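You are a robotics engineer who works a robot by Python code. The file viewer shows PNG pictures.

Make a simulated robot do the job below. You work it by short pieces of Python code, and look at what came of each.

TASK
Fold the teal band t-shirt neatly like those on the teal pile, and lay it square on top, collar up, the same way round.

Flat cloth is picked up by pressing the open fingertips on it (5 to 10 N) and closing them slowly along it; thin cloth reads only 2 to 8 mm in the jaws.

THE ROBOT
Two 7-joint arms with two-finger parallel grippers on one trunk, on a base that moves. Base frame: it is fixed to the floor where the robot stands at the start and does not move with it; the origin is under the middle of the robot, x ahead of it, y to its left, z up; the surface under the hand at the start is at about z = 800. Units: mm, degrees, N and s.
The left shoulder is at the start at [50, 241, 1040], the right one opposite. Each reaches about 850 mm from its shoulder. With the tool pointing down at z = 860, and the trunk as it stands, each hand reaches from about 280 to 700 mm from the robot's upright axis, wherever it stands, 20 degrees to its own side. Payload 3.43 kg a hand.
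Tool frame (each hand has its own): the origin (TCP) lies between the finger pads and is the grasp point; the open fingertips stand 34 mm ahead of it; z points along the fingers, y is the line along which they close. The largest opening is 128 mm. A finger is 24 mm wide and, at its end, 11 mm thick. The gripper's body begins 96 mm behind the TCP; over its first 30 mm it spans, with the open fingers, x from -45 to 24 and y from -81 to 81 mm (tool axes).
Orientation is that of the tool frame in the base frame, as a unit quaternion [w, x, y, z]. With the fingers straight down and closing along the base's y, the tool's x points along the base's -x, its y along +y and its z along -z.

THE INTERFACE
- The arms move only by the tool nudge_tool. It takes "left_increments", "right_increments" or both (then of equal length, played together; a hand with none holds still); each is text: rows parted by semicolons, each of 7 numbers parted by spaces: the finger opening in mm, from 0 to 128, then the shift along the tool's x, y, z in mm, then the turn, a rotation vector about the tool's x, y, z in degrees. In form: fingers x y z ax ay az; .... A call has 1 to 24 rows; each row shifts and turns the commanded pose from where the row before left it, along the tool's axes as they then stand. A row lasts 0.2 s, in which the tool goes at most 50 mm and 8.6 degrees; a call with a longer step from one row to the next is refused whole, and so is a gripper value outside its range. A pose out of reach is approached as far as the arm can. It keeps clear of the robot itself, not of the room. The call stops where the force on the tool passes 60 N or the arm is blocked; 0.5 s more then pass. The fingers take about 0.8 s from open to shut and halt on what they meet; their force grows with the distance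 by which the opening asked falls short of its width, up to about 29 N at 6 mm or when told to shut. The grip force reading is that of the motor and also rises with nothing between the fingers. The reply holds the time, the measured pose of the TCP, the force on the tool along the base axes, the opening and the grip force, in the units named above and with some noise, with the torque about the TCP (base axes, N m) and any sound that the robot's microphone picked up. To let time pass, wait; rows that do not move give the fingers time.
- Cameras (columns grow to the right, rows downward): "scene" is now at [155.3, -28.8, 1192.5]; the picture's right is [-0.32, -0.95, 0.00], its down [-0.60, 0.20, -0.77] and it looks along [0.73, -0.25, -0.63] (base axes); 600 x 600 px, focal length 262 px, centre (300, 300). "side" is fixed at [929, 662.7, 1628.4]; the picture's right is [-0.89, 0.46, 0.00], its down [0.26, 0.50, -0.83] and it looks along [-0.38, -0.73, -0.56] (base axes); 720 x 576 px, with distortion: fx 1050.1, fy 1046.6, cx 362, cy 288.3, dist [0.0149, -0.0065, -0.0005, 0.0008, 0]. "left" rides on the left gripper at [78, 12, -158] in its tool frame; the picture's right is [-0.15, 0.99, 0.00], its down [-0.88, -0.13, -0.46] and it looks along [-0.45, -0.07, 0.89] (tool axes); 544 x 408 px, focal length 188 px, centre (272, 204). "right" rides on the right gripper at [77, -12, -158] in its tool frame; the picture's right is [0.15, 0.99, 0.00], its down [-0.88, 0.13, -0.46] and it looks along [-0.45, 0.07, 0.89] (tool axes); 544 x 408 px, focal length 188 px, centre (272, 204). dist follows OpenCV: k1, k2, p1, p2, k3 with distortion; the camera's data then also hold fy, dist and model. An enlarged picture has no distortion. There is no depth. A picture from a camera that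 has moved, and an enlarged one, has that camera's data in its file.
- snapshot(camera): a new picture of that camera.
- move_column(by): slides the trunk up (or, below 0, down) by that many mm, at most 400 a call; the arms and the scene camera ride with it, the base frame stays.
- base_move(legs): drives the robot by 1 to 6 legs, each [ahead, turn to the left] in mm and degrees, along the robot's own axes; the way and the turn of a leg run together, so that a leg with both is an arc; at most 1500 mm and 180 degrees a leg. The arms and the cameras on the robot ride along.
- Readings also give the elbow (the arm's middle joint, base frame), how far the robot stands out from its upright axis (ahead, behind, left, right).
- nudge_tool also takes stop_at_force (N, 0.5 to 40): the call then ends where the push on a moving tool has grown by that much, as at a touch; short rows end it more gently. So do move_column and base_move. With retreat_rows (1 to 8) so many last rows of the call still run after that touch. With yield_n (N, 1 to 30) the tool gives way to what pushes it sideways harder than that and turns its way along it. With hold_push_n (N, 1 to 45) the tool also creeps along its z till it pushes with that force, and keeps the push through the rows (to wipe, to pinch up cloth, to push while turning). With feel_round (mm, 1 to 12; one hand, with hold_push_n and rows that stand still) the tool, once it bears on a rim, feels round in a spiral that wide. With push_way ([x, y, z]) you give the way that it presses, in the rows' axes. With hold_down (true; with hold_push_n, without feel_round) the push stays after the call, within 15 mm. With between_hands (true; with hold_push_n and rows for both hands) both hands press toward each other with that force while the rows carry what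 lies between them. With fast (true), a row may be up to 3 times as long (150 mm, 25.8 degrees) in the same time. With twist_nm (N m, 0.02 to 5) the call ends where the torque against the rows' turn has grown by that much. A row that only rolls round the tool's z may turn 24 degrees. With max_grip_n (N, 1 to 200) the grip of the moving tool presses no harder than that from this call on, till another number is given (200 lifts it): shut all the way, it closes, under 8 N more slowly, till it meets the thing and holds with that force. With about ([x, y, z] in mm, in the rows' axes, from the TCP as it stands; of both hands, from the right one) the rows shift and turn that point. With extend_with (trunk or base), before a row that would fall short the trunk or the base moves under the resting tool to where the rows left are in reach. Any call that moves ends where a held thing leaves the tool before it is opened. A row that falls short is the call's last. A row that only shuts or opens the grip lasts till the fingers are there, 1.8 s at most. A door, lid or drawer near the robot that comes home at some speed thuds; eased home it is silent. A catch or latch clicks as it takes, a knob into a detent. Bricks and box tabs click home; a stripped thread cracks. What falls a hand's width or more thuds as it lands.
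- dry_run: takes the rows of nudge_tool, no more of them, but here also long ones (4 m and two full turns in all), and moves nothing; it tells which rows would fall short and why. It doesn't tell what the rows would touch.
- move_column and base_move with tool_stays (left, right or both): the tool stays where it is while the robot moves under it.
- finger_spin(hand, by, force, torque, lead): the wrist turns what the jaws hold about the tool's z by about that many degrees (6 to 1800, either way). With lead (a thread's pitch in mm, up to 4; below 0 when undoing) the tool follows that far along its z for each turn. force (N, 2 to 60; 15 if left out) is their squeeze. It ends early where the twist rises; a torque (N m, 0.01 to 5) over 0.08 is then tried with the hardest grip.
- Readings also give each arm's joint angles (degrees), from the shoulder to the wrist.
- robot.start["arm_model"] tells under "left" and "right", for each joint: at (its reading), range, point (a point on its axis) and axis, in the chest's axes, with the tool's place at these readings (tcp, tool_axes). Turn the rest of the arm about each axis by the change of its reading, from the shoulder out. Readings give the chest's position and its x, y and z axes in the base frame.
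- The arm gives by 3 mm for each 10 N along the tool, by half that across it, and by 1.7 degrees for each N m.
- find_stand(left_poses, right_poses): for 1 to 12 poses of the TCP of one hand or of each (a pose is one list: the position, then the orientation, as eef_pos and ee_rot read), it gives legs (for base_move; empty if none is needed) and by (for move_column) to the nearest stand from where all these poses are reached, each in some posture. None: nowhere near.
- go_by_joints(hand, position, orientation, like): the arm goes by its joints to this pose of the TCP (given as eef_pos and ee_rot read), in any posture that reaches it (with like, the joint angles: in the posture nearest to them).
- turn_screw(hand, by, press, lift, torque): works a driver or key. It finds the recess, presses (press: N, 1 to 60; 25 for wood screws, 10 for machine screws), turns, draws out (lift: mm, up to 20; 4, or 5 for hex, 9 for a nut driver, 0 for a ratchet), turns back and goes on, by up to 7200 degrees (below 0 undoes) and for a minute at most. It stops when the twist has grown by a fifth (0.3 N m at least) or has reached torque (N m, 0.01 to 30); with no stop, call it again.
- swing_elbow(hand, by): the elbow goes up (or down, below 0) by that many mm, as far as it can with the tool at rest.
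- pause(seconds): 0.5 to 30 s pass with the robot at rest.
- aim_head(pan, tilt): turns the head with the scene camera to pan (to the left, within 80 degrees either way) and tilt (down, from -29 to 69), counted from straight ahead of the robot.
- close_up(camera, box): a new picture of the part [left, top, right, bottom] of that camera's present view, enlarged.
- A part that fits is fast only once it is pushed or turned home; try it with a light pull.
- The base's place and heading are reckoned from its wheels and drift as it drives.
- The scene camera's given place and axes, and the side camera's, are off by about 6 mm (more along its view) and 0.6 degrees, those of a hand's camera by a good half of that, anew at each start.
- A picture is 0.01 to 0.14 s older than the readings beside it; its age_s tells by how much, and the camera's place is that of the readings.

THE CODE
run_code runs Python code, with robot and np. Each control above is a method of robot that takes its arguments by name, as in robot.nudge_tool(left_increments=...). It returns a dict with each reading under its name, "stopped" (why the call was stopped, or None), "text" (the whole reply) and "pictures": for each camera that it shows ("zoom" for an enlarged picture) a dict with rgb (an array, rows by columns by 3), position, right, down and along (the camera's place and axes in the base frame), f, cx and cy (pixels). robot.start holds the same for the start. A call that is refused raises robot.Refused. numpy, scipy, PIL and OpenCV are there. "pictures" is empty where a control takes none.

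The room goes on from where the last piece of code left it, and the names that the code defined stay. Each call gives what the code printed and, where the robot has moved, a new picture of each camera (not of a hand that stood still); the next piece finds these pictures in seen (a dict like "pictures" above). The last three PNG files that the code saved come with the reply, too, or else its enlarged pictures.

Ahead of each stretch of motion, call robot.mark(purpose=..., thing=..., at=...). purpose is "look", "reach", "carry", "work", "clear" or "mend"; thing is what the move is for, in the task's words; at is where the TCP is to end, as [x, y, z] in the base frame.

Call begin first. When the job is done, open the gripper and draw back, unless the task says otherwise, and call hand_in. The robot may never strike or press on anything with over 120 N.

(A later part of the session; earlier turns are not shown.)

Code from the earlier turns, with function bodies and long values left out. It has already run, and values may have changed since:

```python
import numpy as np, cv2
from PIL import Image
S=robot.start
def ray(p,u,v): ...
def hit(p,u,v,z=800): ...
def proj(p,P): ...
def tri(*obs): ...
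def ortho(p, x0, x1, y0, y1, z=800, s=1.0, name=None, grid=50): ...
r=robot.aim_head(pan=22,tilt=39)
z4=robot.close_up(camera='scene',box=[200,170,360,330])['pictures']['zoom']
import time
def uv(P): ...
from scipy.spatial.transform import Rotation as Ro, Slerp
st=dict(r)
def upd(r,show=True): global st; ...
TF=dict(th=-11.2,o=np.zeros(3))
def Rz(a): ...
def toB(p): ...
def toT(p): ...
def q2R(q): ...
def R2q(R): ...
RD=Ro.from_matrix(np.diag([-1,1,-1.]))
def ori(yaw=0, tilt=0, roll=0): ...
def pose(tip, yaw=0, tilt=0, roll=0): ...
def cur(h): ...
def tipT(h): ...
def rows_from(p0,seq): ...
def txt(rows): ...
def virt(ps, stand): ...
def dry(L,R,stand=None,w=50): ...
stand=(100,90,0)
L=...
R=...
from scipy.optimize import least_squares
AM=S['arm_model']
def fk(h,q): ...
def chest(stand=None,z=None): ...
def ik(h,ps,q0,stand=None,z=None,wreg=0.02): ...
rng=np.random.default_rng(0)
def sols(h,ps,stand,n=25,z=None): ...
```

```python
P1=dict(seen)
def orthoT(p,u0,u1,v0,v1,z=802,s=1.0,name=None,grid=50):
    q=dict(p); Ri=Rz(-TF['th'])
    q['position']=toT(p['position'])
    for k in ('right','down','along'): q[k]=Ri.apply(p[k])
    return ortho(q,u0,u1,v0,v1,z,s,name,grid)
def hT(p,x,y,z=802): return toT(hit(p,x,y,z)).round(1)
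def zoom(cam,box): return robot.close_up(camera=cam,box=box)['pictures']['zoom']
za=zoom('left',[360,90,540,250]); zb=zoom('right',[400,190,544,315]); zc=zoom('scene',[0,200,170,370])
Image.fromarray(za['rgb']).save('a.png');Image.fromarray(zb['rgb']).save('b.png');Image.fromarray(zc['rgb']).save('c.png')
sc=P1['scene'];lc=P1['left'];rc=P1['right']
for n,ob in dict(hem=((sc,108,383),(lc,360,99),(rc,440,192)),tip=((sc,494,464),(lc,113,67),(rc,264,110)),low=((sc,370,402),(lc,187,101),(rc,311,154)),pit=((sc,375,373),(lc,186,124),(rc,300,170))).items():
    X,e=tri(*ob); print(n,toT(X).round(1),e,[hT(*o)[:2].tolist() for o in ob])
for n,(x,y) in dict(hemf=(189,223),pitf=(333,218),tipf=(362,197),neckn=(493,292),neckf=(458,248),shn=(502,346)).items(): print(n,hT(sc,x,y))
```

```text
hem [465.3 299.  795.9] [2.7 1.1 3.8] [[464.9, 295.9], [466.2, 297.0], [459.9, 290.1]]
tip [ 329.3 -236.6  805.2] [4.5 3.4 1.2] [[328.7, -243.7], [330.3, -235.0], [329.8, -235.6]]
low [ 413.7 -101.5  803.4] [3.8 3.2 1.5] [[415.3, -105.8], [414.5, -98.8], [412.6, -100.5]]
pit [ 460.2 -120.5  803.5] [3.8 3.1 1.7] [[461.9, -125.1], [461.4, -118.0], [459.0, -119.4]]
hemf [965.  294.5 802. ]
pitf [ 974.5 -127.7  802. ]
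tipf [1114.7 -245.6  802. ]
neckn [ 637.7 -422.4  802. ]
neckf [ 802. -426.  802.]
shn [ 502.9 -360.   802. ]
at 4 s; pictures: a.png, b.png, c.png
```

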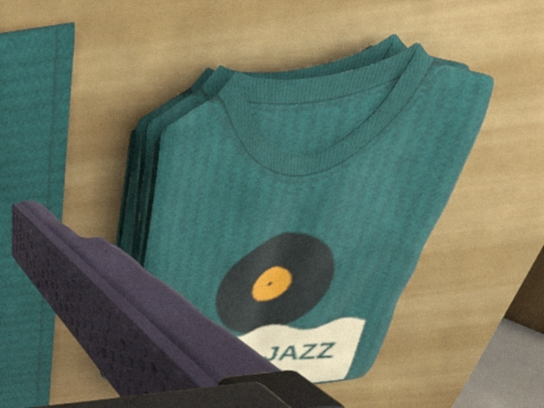

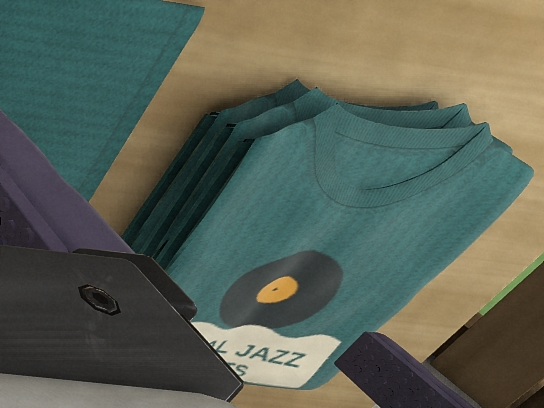

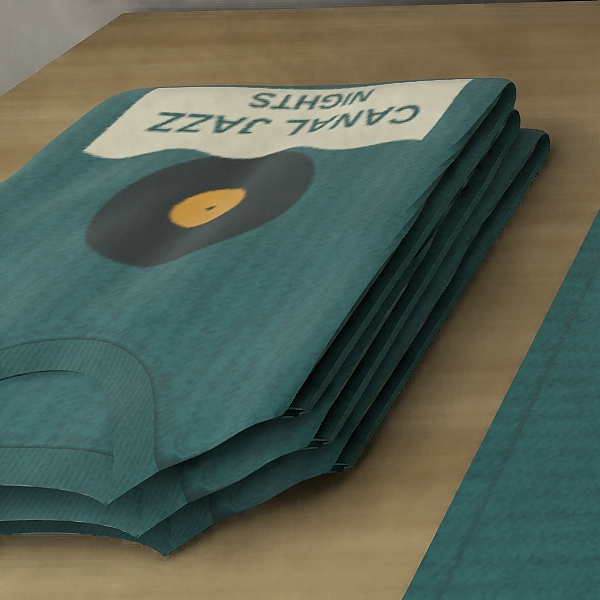

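```python
obs=dict(neckR=((za,220,66),(zb,318,87),(zc,106,503),(z4,226,403)),
 neckL=((za,417,42),(zb,487,123),(z4,61,335)),
 shR=((za,163,130),(zb,257,139),(zc,293,402),(z4,352,388)),
 shL=((za,494,79),(zb,535,170),(z4,36,279)),
 label=((za,270,284),(zb,276,289),(zc,210,208),(z4,329,236)),
 bannerL=((za,364,319),(zb,341,339),(zc,83,152),(z4,266,177)),
 farL=((za,358,376),(zb,312,389),(zc,128,91),(z4,290,146)))
for n,ob in obs.items():
    X,e=tri(*ob); print(n,toT(X).round(1),e)
print('farR',[hT(zc,514,88,z) for z in (850,860)])
# right arm posture options
pre=pose((366,-220,930))
for q0 in ([110,70,-85,130,-60,105,-125],[125,60,-95,130,-55,100,-130],[140,50,-105,130,-50,95,-130]):
    q,e,pts=ik('right',pre,np.array(q0,float)); print(q.round(),round(e,2),pts[3].round())
    q2,e,pts=ik('right',pose((366,-220,803)),q); print('  ',q2.round(),round(e,2),pts[3].round())
    qs=np.linspace(st['right_joint angles'],q,9); print([fk('right',x)[0].round().tolist() for x in qs])
```

```text
neckR [512.6 408.1 844. ] [ 3.8 15.4  6.7 10.1]
neckL [517.6 562.6 845.1] [1.7 6.2 4.9]
shR [558.2 351.4 859.6] [3.7 5.7 2.5 1.8]
shL [553.3 625.7 855.3] [3.1 6.7 3.9]
label [728.9 488.8 854.5] [2.9 6.7 1.3 4.7]
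bannerL [779.1 588.7 863.4] [3.2 7.6 1.1 5.1]
farL [866.4 623.8 855.4] [4.3 6.3 1.4 7.8]
farR [array([870.8, 364.7, 850. ]), array([852.3, 353.9, 860. ])]
[ 119.   63.  -82.  135.  -56.  103. -102.] 0.01 [ 187. -508.   79.]
   [  99.   66.  -91.  143.  -80.   92. -103.] 7.66 [ 192. -517.   22.]
[[303.0, -215.0, 101.0], [289.0, -292.0, 99.0], [271.0, -343.0, 74.0], [263.0, -362.0, 36.0], [265.0, -349.0, -2.0], [272.0, -315.0, -30.0], [275.0, -274.0, -49.0], [272.0, -241.0, -64.0], [266.0, -230.0, -76.0]]
[ 131.   63.  -95.  135.  -54.   99. -105.] 0.0 [ 170. -509.  103.]
   [ 110.   66. -103.  143.  -78.   88. -103.] 7.66 [ 188. -515.   46.]
[[303.0, -215.0, 101.0], [289.0, -294.0, 100.0], [271.0, -346.0, 75.0], [264.0, -362.0, 36.0], [270.0, -345.0, -1.0], [277.0, -306.0, -28.0], [279.0, -262.0, -46.0], [273.0, -232.0, -62.0], [266.0, -230.0, -76.0]]
[ 144.   62. -109.  135.  -52.   94. -109.] 0.0 [ 151. -506.  128.]
   [ 122.   64. -115.  143.  -77.   82. -105.] 7.67 [ 184. -512.   73.]
[[303.0, -215.0, 101.0], [289.0, -297.0, 101.0], [272.0, -349.0, 75.0], [267.0, -362.0, 35.0], [275.0, -338.0, -1.0], [283.0, -292.0, -25.0], [282.0, -246.0, -43.0], [273.0, -221.0, -60.0], [266.0, -230.0, -76.0]]
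at 4 s; pictures: none, as the robot has not moved
```

```python
from scipy.interpolate import PchipInterpolator, CubicSpline
def path(h,wps,n,w,ease=True,start=None):
    # wps: list of (tip,yaw,tilt,roll); smooth path from the present pose, n rows; w: number, or (from,to)
    p0,R0=cur(h) if start is None else start
    ps=[(p0,R0)]+[pose(*x) for x in wps]
    tips=np.array([p+R.apply([0,0,34.]) for p,R in ps])
    d=np.linalg.norm(np.diff(tips,axis=0),axis=1)+np.array([3*np.degrees((ps[i][1].inv()*ps[i+1][1]).magnitude()) for i in range(len(ps)-1)])+1e-3
    s=np.r_[0,np.cumsum(d)]/d.sum()
    f=PchipInterpolator(s,tips,axis=0); sl=Slerp(s,Ro.concatenate([R for p,R in ps]))
    t=np.arange(1,n+1)/n
    if ease: t=0.55*t+0.45*(0.5-0.5*np.cos(np.pi*t))
    t=np.clip(t,0,1)
    ws=np.full(n,w,float) if np.isscalar(w) else np.interp(np.arange(1,n+1),[0,max(1,int(n*0.7))],w)
    return [((f(x)-sl(x).apply([0,0,34.]),sl(x)),ww) for x,ww in zip(t,ws)]
def mk(L,R):
    kw={}
    for h,s in (('left',L),('right',R)):
        if s is None: continue
        rw=rows_from(cur(h),s); kw[h+'_increments']=txt(rw)
        assert np.linalg.norm(rw[:,1:4],axis=1).max()<=50 and np.linalg.norm(rw[:,4:],axis=1).max()<=8.6,(h,np.linalg.norm(rw[:,1:4],axis=1).max(),np.linalg.norm(rw[:,4:],axis=1).max())
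    return kw
def go(L=None,R=None,check=True,**kw):
    k=mk(L,R)
    if check:
        t=robot.dry_run(**k)['text']
        if 'short' in t: print('DRY:',t); raise RuntimeError('dry run')
    return upd(robot.nudge_tool(**k,**kw))
pre=pose((364,-222,950),tilt=-5)
q,e,pts=ik('right',pre,np.array([125,60,-95,130,-55,100,-130.])); print(q.round(),e)
print(ik('right',pose((364,-222,802),tilt=-5),q)[:2])
robot.mark(purpose='reach',thing='near sleeve and hem corner of the teal band t-shirt',at=pose((364,-222,803),tilt=-5)[0].round().tolist())
upd(robot.go_by_joints(hand='right',position=pre[0].round(1).tolist(),orientation=np.round(R2q(pre[1]),4).tolist(),like=q.round(1).tolist()))
o=go(path('left',[((480,260,845),0,0)],10,(128,46)),path('right',[((364,-222,845),0,-5)],10,(128,46)))
```

```text
[ 132.   61.  -96.  129.  -49.  102. -108.] 0.003888792741178868
(array([ 114.88802948,   64.96186718, -108.83976545,  141.37308965,
        -75.66894163,   85.79794431, -105.77544339]), np.float64(0.006588978178651488))
t 9.3 stopped None base [98.1, -11.6, -10.8] chest z 1040.1
  left uvz [ 532.2   83.6 1139.6] F [-0.2, 1.9, -1.5] w 128.0 g 0.1 q [150.1, 7.1, -126.2, 64.3, -28.3, 100.7, -137.1] elb [358.0, 208.0, 1303.0]
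  right uvz [ 367.4 -222.2  983.8] F [1.8, -0.2, 1.7] w 128.0 g 0.0 q [127.4, 61.4, -90.7, 129.0, -50.3, 104.3, -106.7] elb [181.0, -539.0, 1141.0]
t 11.7 stopped None base [98.1, -11.6, -10.8] chest z 1040.4
  left uvz [480.1 260.8 878.4] F [0.6, -0.5, -2.2] w 46.2 g 0.1 q [131.4, 54.8, -124.7, 119.4, -69.5, 80.0, -124.7] elb [387.0, 428.0, 1159.0]
  right uvz [ 367.1 -222.   878.6] F [0.1, 0.9, 3.0] w 45.8 g 0.1 q [115.2, 65.4, -98.9, 139.2, -67.7, 92.8, -106.5] elb [181.0, -550.0, 1100.0]
at 12 s; pictures: scene, right, left, side
```

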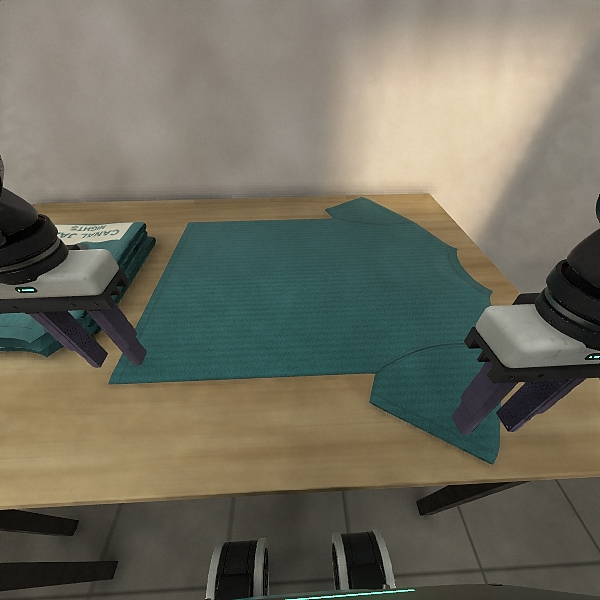

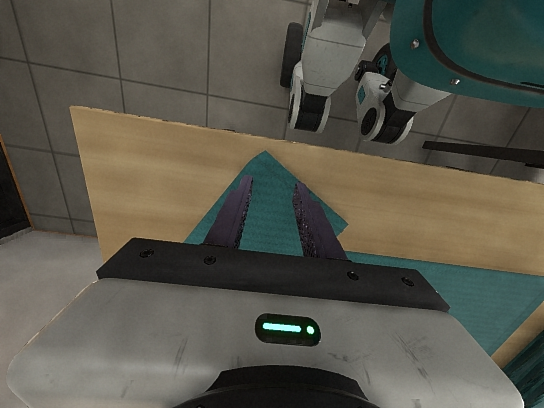

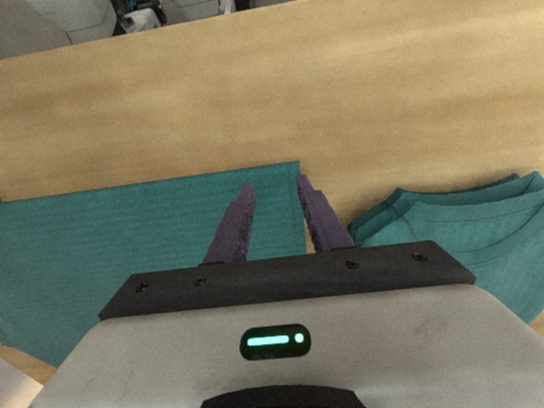

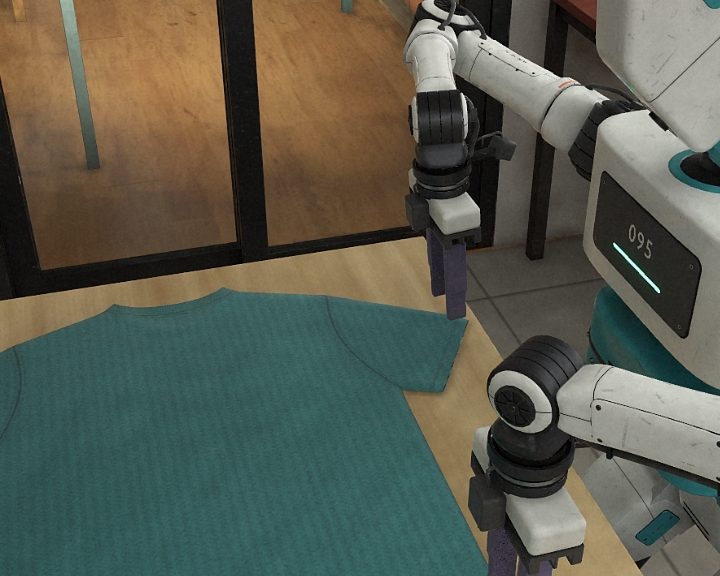

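```python
P2=dict(seen)
zl=zoom('left',[220,130,340,220]); zr=zoom('right',[215,135,335,225])
print('hem',hT(P2['left'],300,161), 'edge',hT(P2['left'],5,200),hT(P2['left'],306,252))
print('tip',hT(P2['right'],265,150),'low',hT(P2['right'],349,224))
print(toT(tri((P2['left'],300,161),(P1['left'],360,99))[0]),toT(tri((P2['right'],265,150),(P1['right'],264,110))[0]))
def foot(h,tip,yaw,tilt,w,roll=0):
    p,R=pose(tip,yaw,tilt,roll)
    return [np.array([p+R.apply([x,s*y,34]) for x,y in ((-12,w/2),(12,w/2),(12,w/2+11),(-12,w/2+11))]) for s in (-1,1)]
def draw(p,polys,name,col=(255,0,0)):
    im=np.ascontiguousarray(p['rgb']).copy()
    for q in polys: cv2.polylines(im,[proj(p,q).round().astype(np.int32)],True,col,1)
    Image.fromarray(im).save(name)
draw(zl,foot('left',(480,260,803),0,0,46)+foot('left',tipT('left'),0,0,46),'a.png')
draw(zr,foot('right',(364,-222,803),0,-5,46)+foot('right',tipT('right'),0,-5,46),'b.png')
```

```text
hem [467.2 298.2 802. ] edge [ 461.6 -114.7  802. ] [615.5 295.8 802. ]
tip [ 329.7 -235.3  802. ] low [ 414.6 -100.4  802. ]
[466.74035184 297.82911873 801.3       ] [ 329.71038025 -235.44289149  802.5       ]
at 12 s; pictures: a.png, b.png
```

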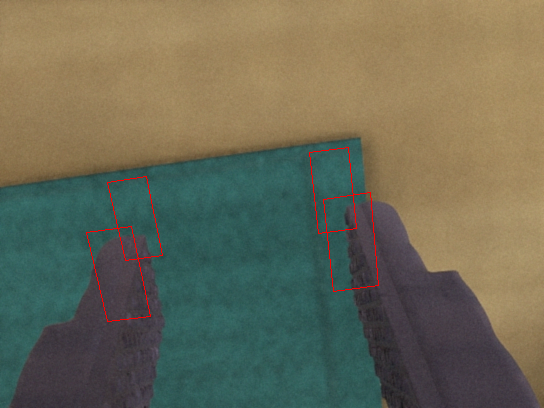

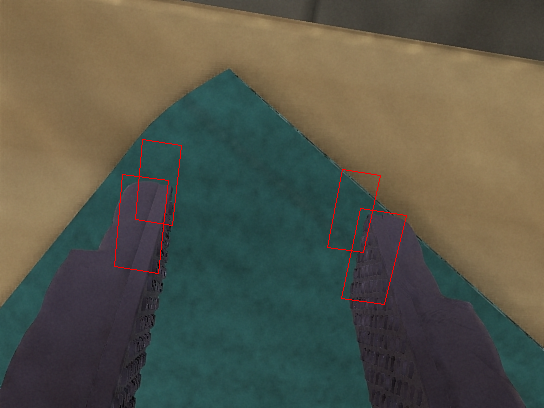

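```python
go(path('left',[((480,256,809),0,0)],4,46),path('right',[((364,-223,810),0,-5)],4,46))
still=lambda w,n: '; '.join(['%.1f 0 0 0 0 0 0'%w]*n)
o=upd(robot.nudge_tool(left_increments=still(46,6),right_increments=still(46,6),hold_push_n=7))
print(tipT('left'),tipT('right')); print(o['text'][:300]); print(o['text'][-300:])
```

```text
t 13.0 stopped None base [98.1, -11.6, -10.8] chest z 1039.8
  left uvz [480.3 255.4 843.4] F [-1.1, 0.8, 0.0] w 46.2 g 0.1 q [124.7, 54.5, -123.2, 120.7, -75.1, 77.4, -121.6] elb [400.9, 425.0, 1141.0]
  right uvz [ 367.  -223.2  844.2] F [0.2, 1.0, 2.5] w 45.8 g 0.0 q [110.4, 66.1, -101.9, 140.8, -74.7, 89.4, -106.3] elb [182.0, -552.0, 1086.0]
t 14.5 stopped None base [98.1, -11.6, -10.8] chest z 1039.8
  left uvz [480.3 255.4 836.2] F [-1.5, 0.9, 7.0] w 46.2 g 0.4 q [123.7, 54.5, -123.5, 121.0, -76.3, 76.6, -121.2] elb [402.0, 425.0, 1138.0]
  right uvz [ 365.6 -223.6  839.4] F [1.1, 1.4, 1.9] w 45.8 g 0.0 q [109.7, 66.4, -102.2, 141.2, -75.7, 88.9, -106.2] elb [182.1, -553.0, 1084.0]
[480.39567355 255.57307845 802.20068025] [ 362.66123257 -223.59505222  805.52751884]
time_s: 14.5
left_eef_pos: [520.8, 157.2, 836.2]
left_ee_rot: [0.001, 0.098, 0.995, 0.003]
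left_wrist_force: [-1.5, 0.9, 7.0]
left_mean force: [-0.9, 0.53, 3.86]
left_torque: [-0.03, -0.04, 0.0]
left_width: 46.2
left_grip_force: 0.4
left_joint angles: [123.7, 54.5, -123.5, 121.0, -76.3, 76.6, -121.2
[280.0, -60.0]
trunk travel left (down, up): [-211.0, 190.0]
robot x, y, heading: [98.1, -11.6, -10.8]
stands out: [430.0, 280.0, 550.0, 580.0]
chest position: [97.2, -9.6, 1039.8]
chest axes: [[0.9819, -0.1895, 0.0006], [0.1895, 0.9819, 0.0002], [-0.0006, -0.0001, 1.0]]
head pan, tilt: [-3.0, 45.1]
at 15 s; pictures: scene, right, left, side
```

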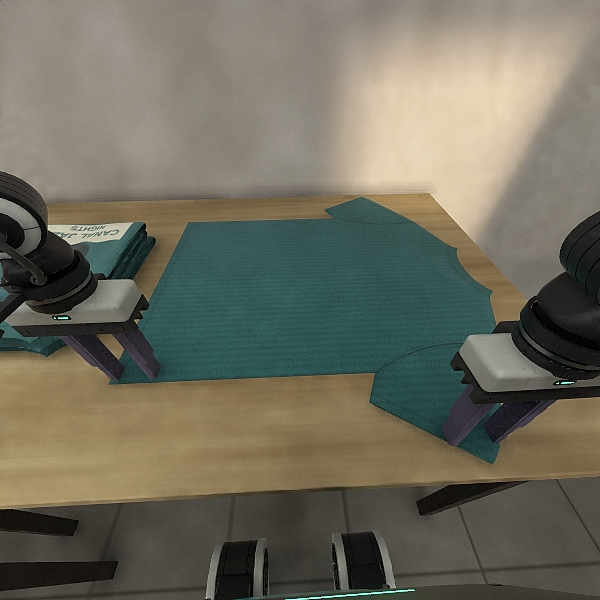

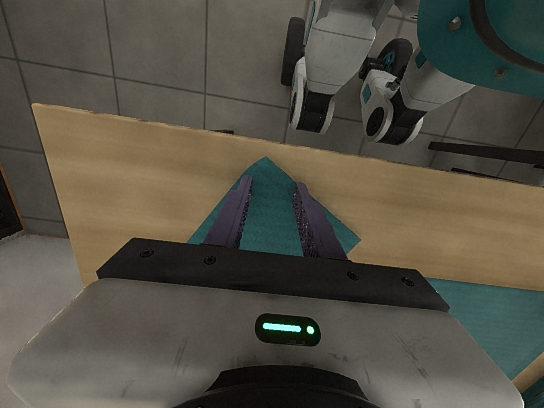

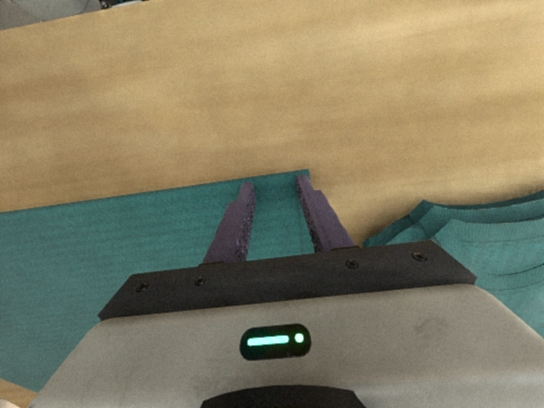

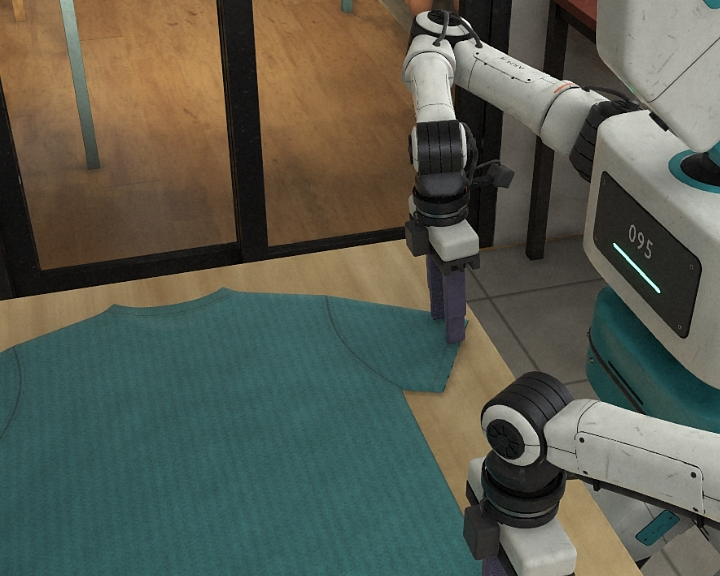

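```python
def pinch_rows(w0,n_wait=5,n=8,dy=0.0,tail=3):
    ws=np.linspace(w0,0,n+1)[1:]
    rows=['%.1f 0 0 0 0 0 0'%w0]*n_wait+['%.1f 0 %.2f 0 0 0 0'%(w,dy/n) for w in ws]+['0 0 0 0 0 0 0']*tail
    return '; '.join(rows)
robot.mark(purpose='work',thing='near side of the teal band t-shirt (pinch and fold in)',at=pose((790,-222,812),tilt=14)[0].round().tolist())
o=upd(robot.nudge_tool(left_increments=pinch_rows(46,7,8,-14),right_increments=pinch_rows(46,7,8,0),hold_push_n=8))
print(tipT('left'),tipT('right'))
zl=zoom('left',[220,130,340,220]); zr=zoom('right',[215,135,335,225]); zs=zoom('side',[380,270,505,370])
```

```text
t 18.3 stopped None base [98.1, -11.6, -10.8] chest z 1039.8
  left uvz [480.7 241.6 836.3] F [0.3, 3.5, 8.9] w 6.4 g 6.5 q [122.8, 52.2, -122.3, 121.1, -76.2, 75.8, -118.8] elb [410.0, 415.0, 1141.0]
  right uvz [ 365.9 -222.7  837.1] F [-0.5, 1.7, 7.8] w 4.4 g 9.5 q [109.1, 66.3, -102.2, 141.5, -76.6, 88.6, -105.8] elb [182.0, -553.0, 1082.0]
[481.05856124 241.74374434 802.30197229] [ 363.17945215 -222.59234675  803.21058128]
at 18 s; pictures: scene, right, left, side, 031_zoom.png, 032_zoom.png, 033_zoom.png
```

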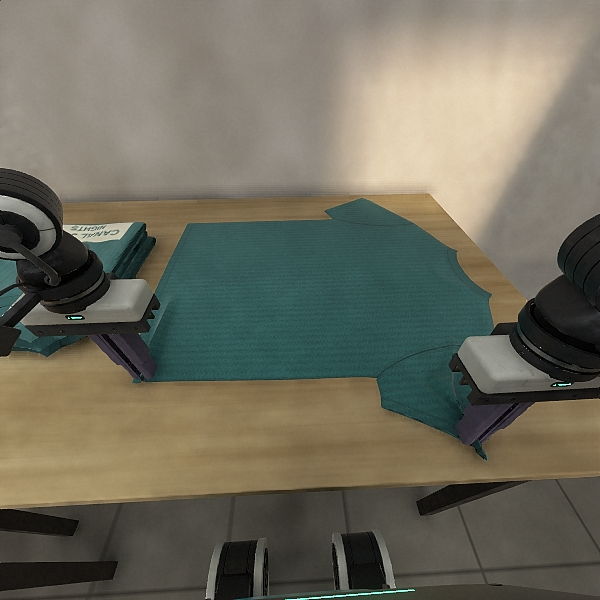

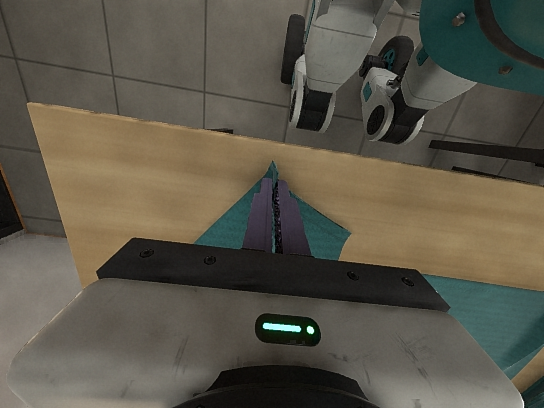

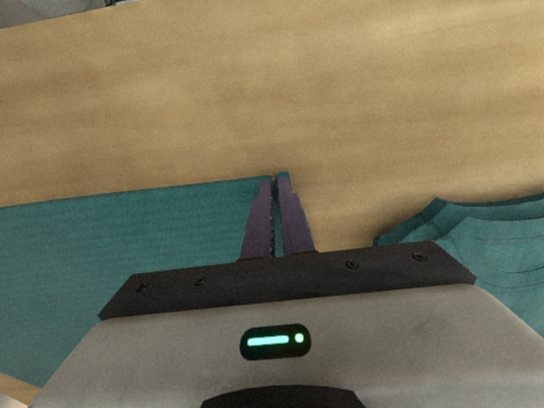

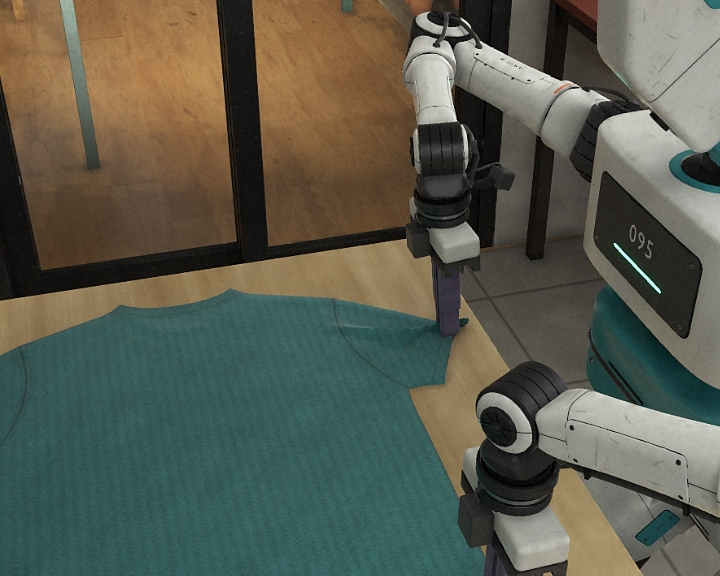

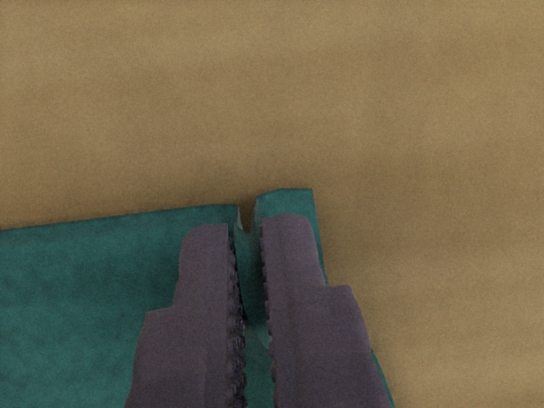

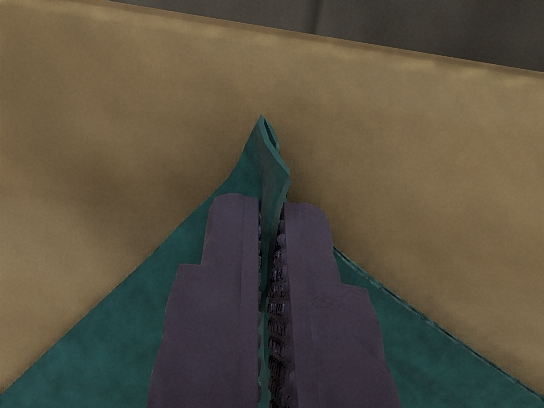

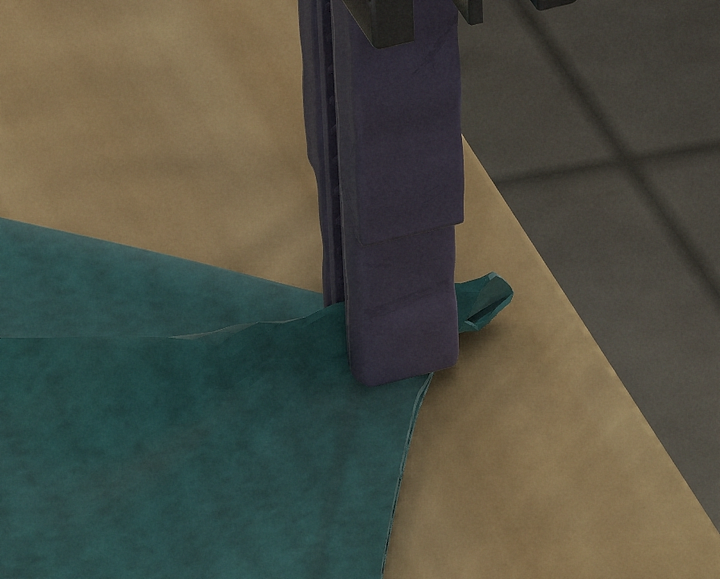

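```python
arc=np.array([(12,30),(45,80),(110,140),(200,165)],float)
L=[((481+a*0.455,242,802+b*0.47),0,-6*a/200) for a,b in arc]
R=[((363+a,-223-3*a/200,803+b),0,-5+5*a/200) for a,b in arc]
o=go(path('left',L,13,0),path('right',R,13,0))
print(tipT('left'),tipT('right'))
```

```text
t 21.5 stopped None base [98.1, -11.6, -10.8] chest z 1039.4
  left uvz [575.2 241.4 908. ] F [0.4, -0.3, -0.9] w 5.4 g 3.6 q [120.5, 38.7, -116.3, 88.3, -62.2, 89.5, -137.3] elb [445.0, 352.0, 1160.0]
  right uvz [ 564.4 -225.2  998.5] F [1.2, 0.7, 1.2] w 4.4 g 10.1 q [117.5, 43.2, -93.6, 89.4, -69.3, 105.8, -131.5] elb [273.0, -490.0, 1149.0]
[571.55526674 241.33157748 874.19204815] [ 564.04504143 -225.19929901  964.50170125]
at 22 s; pictures: scene, right, left, side
```

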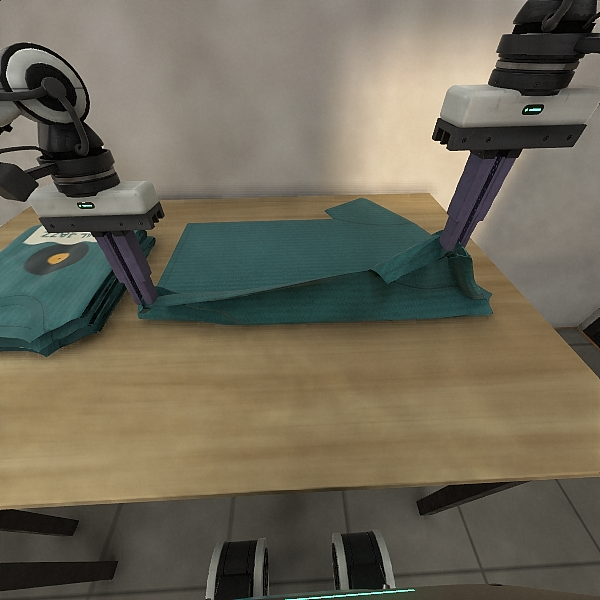

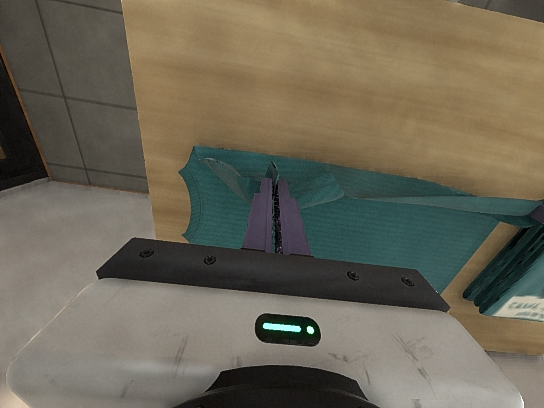

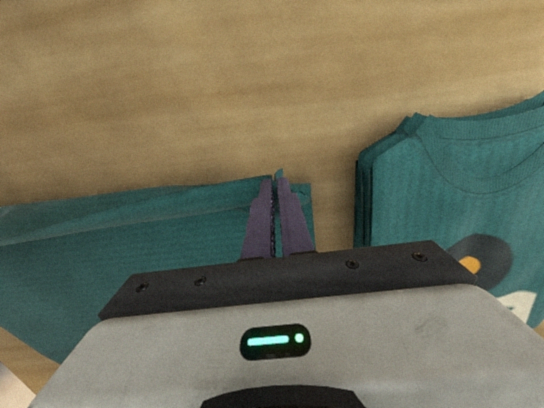

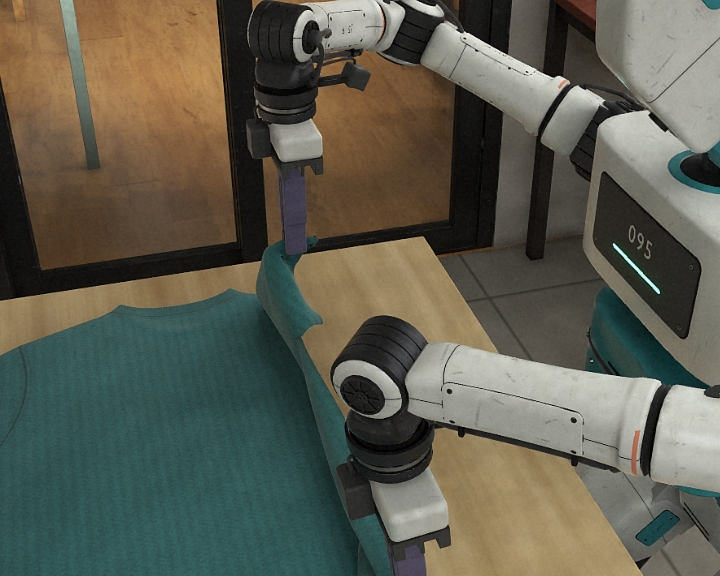

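```python
L=[((615,242,862),0,-14),((645,242,840),0,-18),((660,242,824),0,-17)]
R=[((655,-225,935),0,2),((725,-224,878),0,5),((765,-223,832),0,8)]
o=go(path('left',L,12,0),path('right',R,12,0))
print(tipT('left'),tipT('right'))
orthoT(o['pictures']['scene'],300,1150,-520,420,z=806,s=1.1,name='o1.png')
zs=zoom('side',[0,200,470,576]); Image.fromarray(zs['rgb']).save('a.png')
```

```text
t 25.1 stopped None base [98.1, -11.6, -10.8] chest z 1040.1
  left uvz [670.2 242.1 855.7] F [-2.4, -0.8, -1.5] w 5.4 g 3.3 q [100.9, 13.5, -115.9, 32.8, -59.8, 103.6, -163.4] elb [499.0, 214.0, 1089.0]
  right uvz [ 760.2 -223.5  865.4] F [0.6, 2.2, 1.4] w 4.4 g 9.8 q [98.8, 20.5, -98.3, 43.2, -83.7, 85.2, -157.4] elb [373.0, -400.0, 1083.0]
[659.97393975 242.15256518 823.28746244] [ 764.90004056 -223.58328011  831.72800717]
Traceback (most recent call last):
  File "code16", line 6, in <module>
    orthoT(o['pictures']['scene'],300,1150,-520,420,z=806,s=1.1,name='o1.png')
           ~~~~~~~~~~~~~^^^^^^^^^
KeyError: 'scene'
at 25 s; pictures: scene, right, left, side
```

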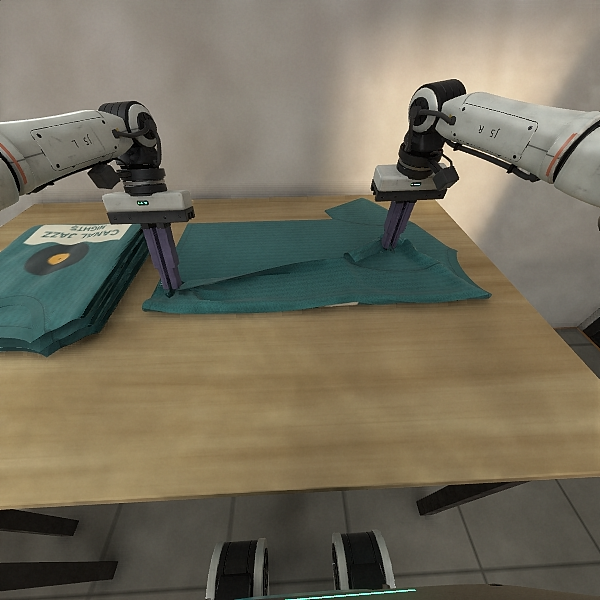

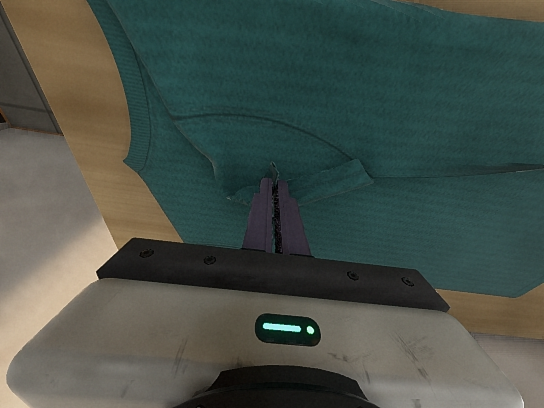

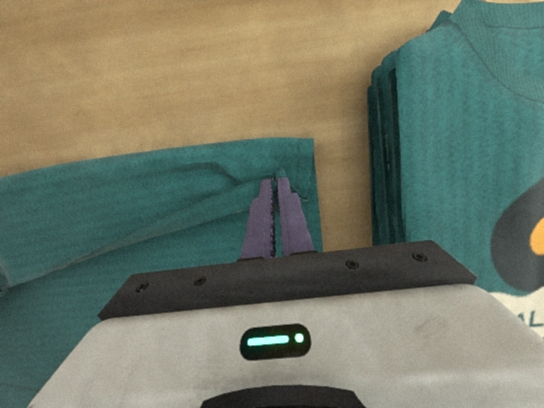

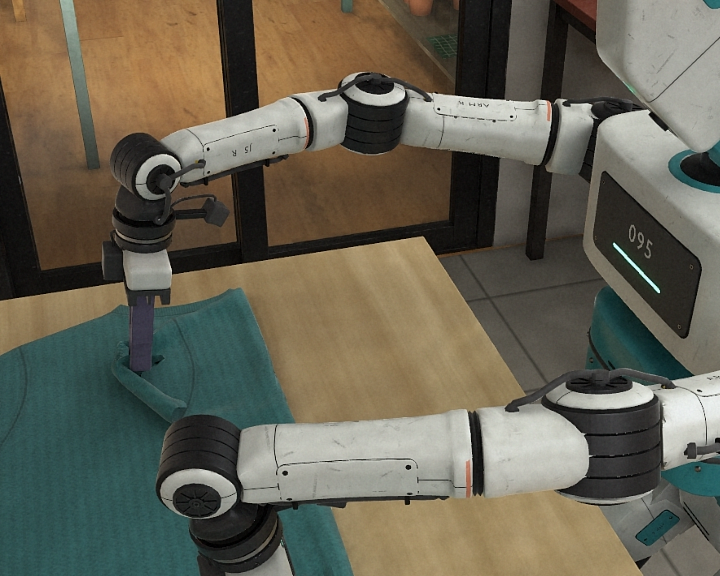

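```python
orthoT(seen['scene'],450,1150,-520,420,z=806,s=1.2,name='o1.png')
zs=zoom('side',[40,250,340,490]); Image.fromarray(zs['rgb']).save('a.png')
zs=zoom('scene',[120,200,280,360]); Image.fromarray(zs['rgb']).save('b.png')
```

```text
at 25 s; pictures: o1.png, a.png, b.png
```

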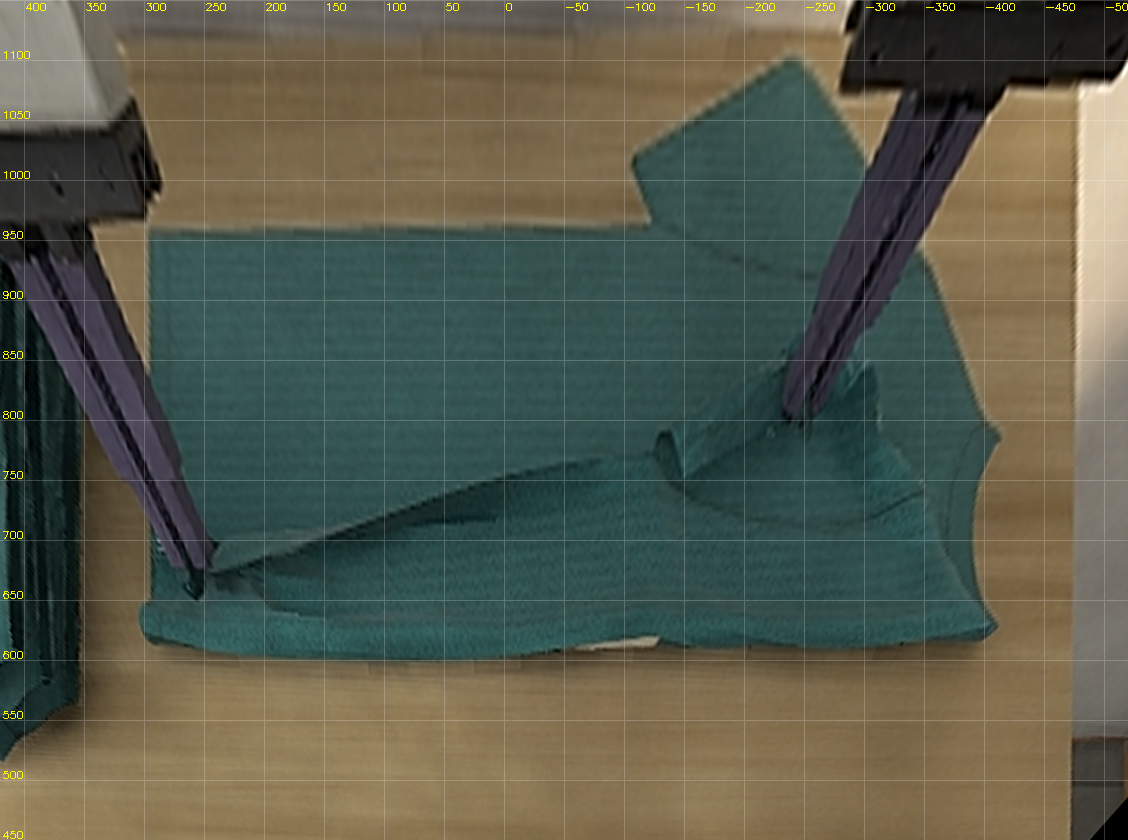

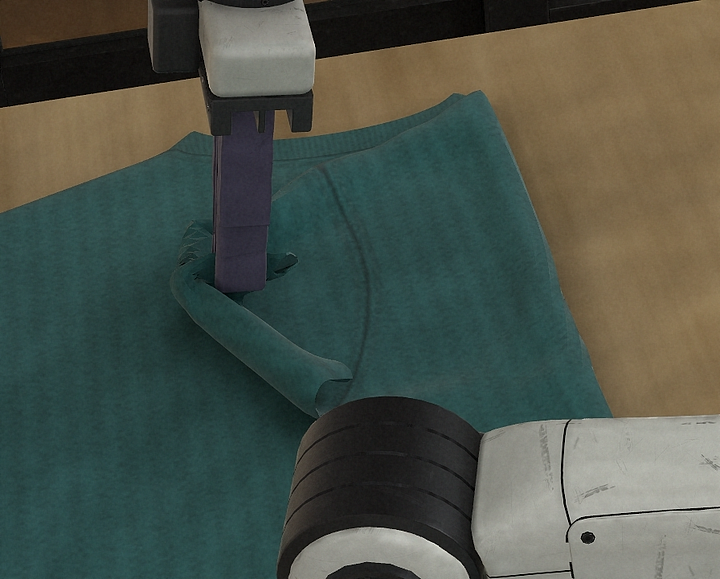

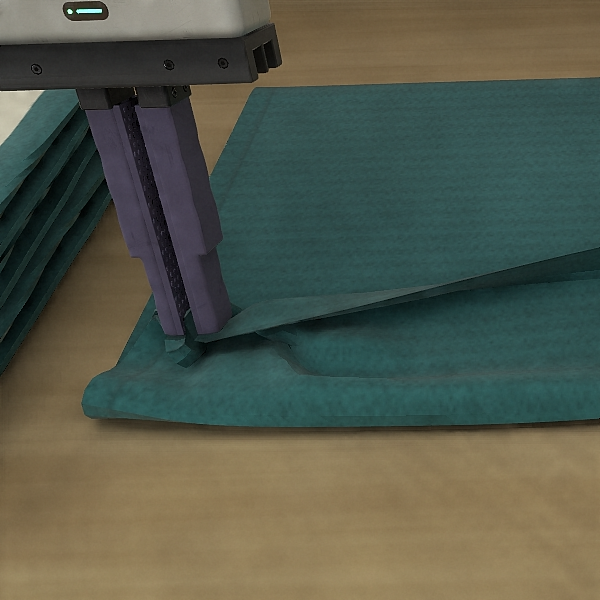

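```python
P3=dict(seen)
sc=seen['scene']
print('midway edge',[hT(sc,x,y,808)[:2].tolist() for x,y in ((140,317),(250,324),(400,320),(493,314))])
print('now edge',[hT(sc,x,y,808)[:2].tolist() for x,y in ((144,310),(230,313),(400,304),(490,299))])
lcam=dict(seen['left']); lcam['cx']+=3.8; lcam['cy']+=1.5
print('left cam edge',[hT(lcam,x,y,812)[:2].tolist() for x,y in ((313,139),(200,145),(100,160),(5,178))])
print('far',hT(sc,188,224),hT(sc,333,219))
def strip(Lb,L=330,ds=6):
    n=int(L/ds); return dict(Lb=Lb,ds=ds,n=n,th=np.zeros(n))
from scipy.optimize import minimize
def pts(s,th=None):
    th=s['th'] if th is None else th
    return np.r_[0,np.cumsum(-np.cos(th))*s['ds']],np.r_[0,np.cumsum(np.sin(th))*s['ds']]
def relax(s,hold=None,it=400):
    ds,Lb=s['ds'],s['Lb']; n=s['n']
    def E(th):
        x,z=pts(s,th); d=np.diff(np.r_[0,th])
        e=0.5*Lb**3*np.sum(d**2)/ds+np.sum(z)*ds+40*np.sum(np.minimum(z,0)**2)
        g=Lb**3/ds*(d-np.r_[d[1:],0]); gz=ds+80*np.minimum(z,0); gx=np.zeros(n+1)
        if hold is not None:
            i,hx,hz,ha=hold
            e+=30*((x[i]-hx)**2+(z[i]-hz)**2)+1e4*np.sum((th[i:i+3]-ha)**2)
            gx[i]+=60*(x[i]-hx); gz[i]+=60*(z[i]-hz); g[i:i+3]+=2e4*(th[i:i+3]-ha)
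        cz=np.cumsum(gz[::-1])[::-1][1:]; cx=np.cumsum(gx[::-1])[::-1][1:]
        return e,g+ds*(cz*np.cos(th)+cx*np.sin(th))
    s['th']=minimize(E,s['th'],jac=True,method='L-BFGS-B',options=dict(maxiter=it)).x
im=np.full((600,1000,3),255,np.uint8)
def drawS(s,row,col,u0=795):
    x,z=pts(s); cv2.polylines(im,[np.c_[(x+u0-450)*2.8,row*190+180-z*2.0*1.4].astype(np.int32)],False,col,1)
for row,Lb in enumerate((15,22,30)):
    s=strip(Lb); i=s['n']-5   # strip from u=795 to the edge at 465
    way=np.array([(481,0,0),(486,14,0),(501,36,-2),(531,64,-3),(572,74,-6),(615,62,-14),(645,40,-18),(660,24,-17)],float)
    for k in range(1,len(way)):
        for t in np.linspace(0,1,6)[1:]:
            u,z,tl=way[k-1]+(way[k]-way[k-1])*t
            relax(s,(i,u+14-795,z+3,np.radians(-tl)),150)
        if k in (4,7):
            drawS(s,row,(200,0,0)); x,z=pts(s); j=np.argmax(s['th']>np.pi/2); print(Lb,k,'edge',round(x[j]+795),'zmax',z.max().round())
    relax(s,None,2000); drawS(s,row,(0,0,200))
Image.fromarray(im).save('a.png')
```

```text
midway edge [[596.6, 293.6], [569.2, 83.4], [565.4, -197.4], [571.7, -380.7]]
now edge [[614.6, 292.8], [598.6, 124.3], [606.6, -210.7], [611.8, -397.8]]
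left cam edge [[612.2, 290.6], [600.5, 163.9], [600.2, 41.7], [604.2, -85.1]]
far [959.2 295.9 802. ] [ 968.4 -126.9  802. ]
15 4 edge 570 zmax 77.0
15 7 edge 603 zmax 32.0
22 4 edge 572 zmax 78.0
22 7 edge 607 zmax 34.0
30 4 edge 573 zmax 80.0
30 7 edge 610 zmax 36.0
at 25 s; pictures: a.png
```

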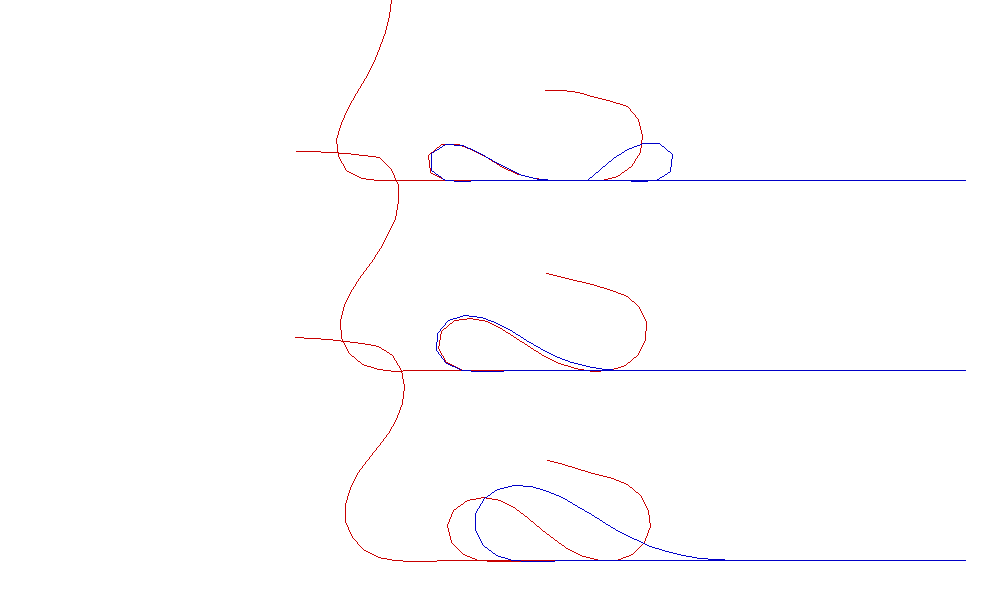

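```python
def simstrip(Lb,way,Lf=420,e0=465,tab=15,ds=6.0,mu=0.4,T=0.35,rel=0.9):
    # way: (u,z,tilt) of the pinch; Lb: array -> batch; way may be batch (B,K,3). edge at e0, cloth runs to +u
    way=np.array(way,float); B=len(Lb); Lb=np.array(Lb,float)[:,None,None]
    if way.ndim==2: way=np.repeat(way[None],B,0)
    n=int(Lf/ds); X=np.zeros((B,n,2)); X[:,:,0]=e0+np.arange(n)*ds; Vv=np.zeros_like(X)
    i0=int(round((tab-9)/ds)); idx=np.arange(i0,i0+4); off=(idx*ds-tab)
    dt=3e-4; g=9810.; K=way.shape[1]; N=int((K-1)*T/dt); snaps=[]
    for k in range(N+int(rel/dt)):
        D=np.diff(X,axis=1); l=np.linalg.norm(D,axis=2,keepdims=True); t=D/l
        F=4e6*(l-ds)*t; A=np.zeros_like(X); A[:,:-1]+=F; A[:,1:]-=F
        ang=np.arctan2(t[:,:-1,0]*t[:,1:,1]-t[:,:-1,1]*t[:,1:,0],(t[:,:-1]*t[:,1:]).sum(2))[...,None]
        M=Lb**3*g*ang/ds**2; nr=np.stack([-t[...,1],t[...,0]],-1)/l
        A[:,2:]-=M*nr[:,1:]; A[:,1:-1]+=M*(nr[:,1:]+nr[:,:-1]); A[:,:-2]-=M*nr[:,:-1]
        A[...,1]-=g; Vv+=A*dt; Vv*=1-14*dt
        dv=np.diff(Vv,axis=1)*0.01; Vv[:,:-1]+=dv; Vv[:,1:]-=dv
        c=X[...,1]+Vv[...,1]*dt<0; jn=np.where(c,-X[...,1]/dt-Vv[...,1],0); Vv[...,1]+=jn
        Vv[...,0]-=np.clip(Vv[...,0],-mu*jn,mu*jn)
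        X+=Vv*dt
        if k<N:
            s_=k*dt/T; j=int(s_); w=way[:,j]+(way[:,j+1]-way[:,j])*(s_-j); a=np.radians(w[:,2])[:,None]
            X[:,idx,0]=w[:,:1]+off*np.cos(a); X[:,idx,1]=w[:,1:2]+3+off*np.sin(a); Vv[:,idx]=0
        if k==N-1: snaps.append(X.copy())
    snaps.append(X.copy()); return snaps
def edge(x,zmin=2):
    d=np.diff(x[:,0]); j=np.where((d[:-1]<0)&(d[1:]>0))[0]
    return (round(x[j[-1]+1,0]) if len(j) else None)
base=[(480,0,0),(486,14,0),(501,36,-2),(531,64,-3),(572,74,-6),(615,62,-14),(645,40,-18),(660,24,-17)]
ends=[[(660,24,-17),(660,24,-17)],[(630,45,-25),(605,25,-30)],[(630,50,-25),(595,55,-33)],[(640,45,-22),(620,15,-28)]]
Ls=[18,23,28]
t0=time.time()
sn=simstrip([l for e in ends for l in Ls],[base+e for e in ends for l in Ls],T=0.25)
print(time.time()-t0)
def show(sn,nr,nc,u0=450,name='a.png'):
    im=np.full((nr*150,nc*400,3),255,np.uint8)
    for b in range(nr*nc):
        for s_,col in zip(sn,((200,0,0),(0,0,200))):
            x=s_[b]; x=x[x[:,0]<u0+320]
            cv2.polylines(im,[np.c_[(x[:,0]-u0)*1.2+(b%nc)*400,(b//nc)*150+140-x[:,1]*1.2].astype(np.int32)],False,col,1)
        print(b,'held edge',edge(sn[0][b]),'free edge',edge(sn[1][b]),'tip',sn[1][b,0].round(),'tail',sn[1][b,-1].round())
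    Image.fromarray(im).save(name)
show(sn,4,3)
```

```text
1.7659056186676025
0 held edge 597 free edge 597 tip [717.   0.] tail [879.   0.]
1 held edge 601 free edge 601 tip [721.   0.] tail [879.   0.]
2 held edge 603 free edge 602 tip [719.  -0.] tail [879.   0.]
3 held edge 594 free edge 594 tip [599.   0.] tail [879.   0.]
4 held edge 585 free edge 584 tip [687.   0.] tail [879.   0.]
5 held edge 570 free edge 560 tip [633.   0.] tail [879.   0.]
6 held edge 585 free edge 576 tip [675.   0.] tail [879.   0.]
7 held edge 573 free edge 548 tip [615.   0.] tail [879.   0.]
8 held edge 564 free edge 528 tip [573.  32.] tail [879.   0.]
9 held edge 597 free edge 597 tip [613.   0.] tail [879.   0.]
10 held edge 596 free edge 597 tip [713.   0.] tail [879.   0.]
11 held edge 588 free edge 586 tip [687.   0.] tail [879.   0.]
at 25 s; pictures: a.png
```

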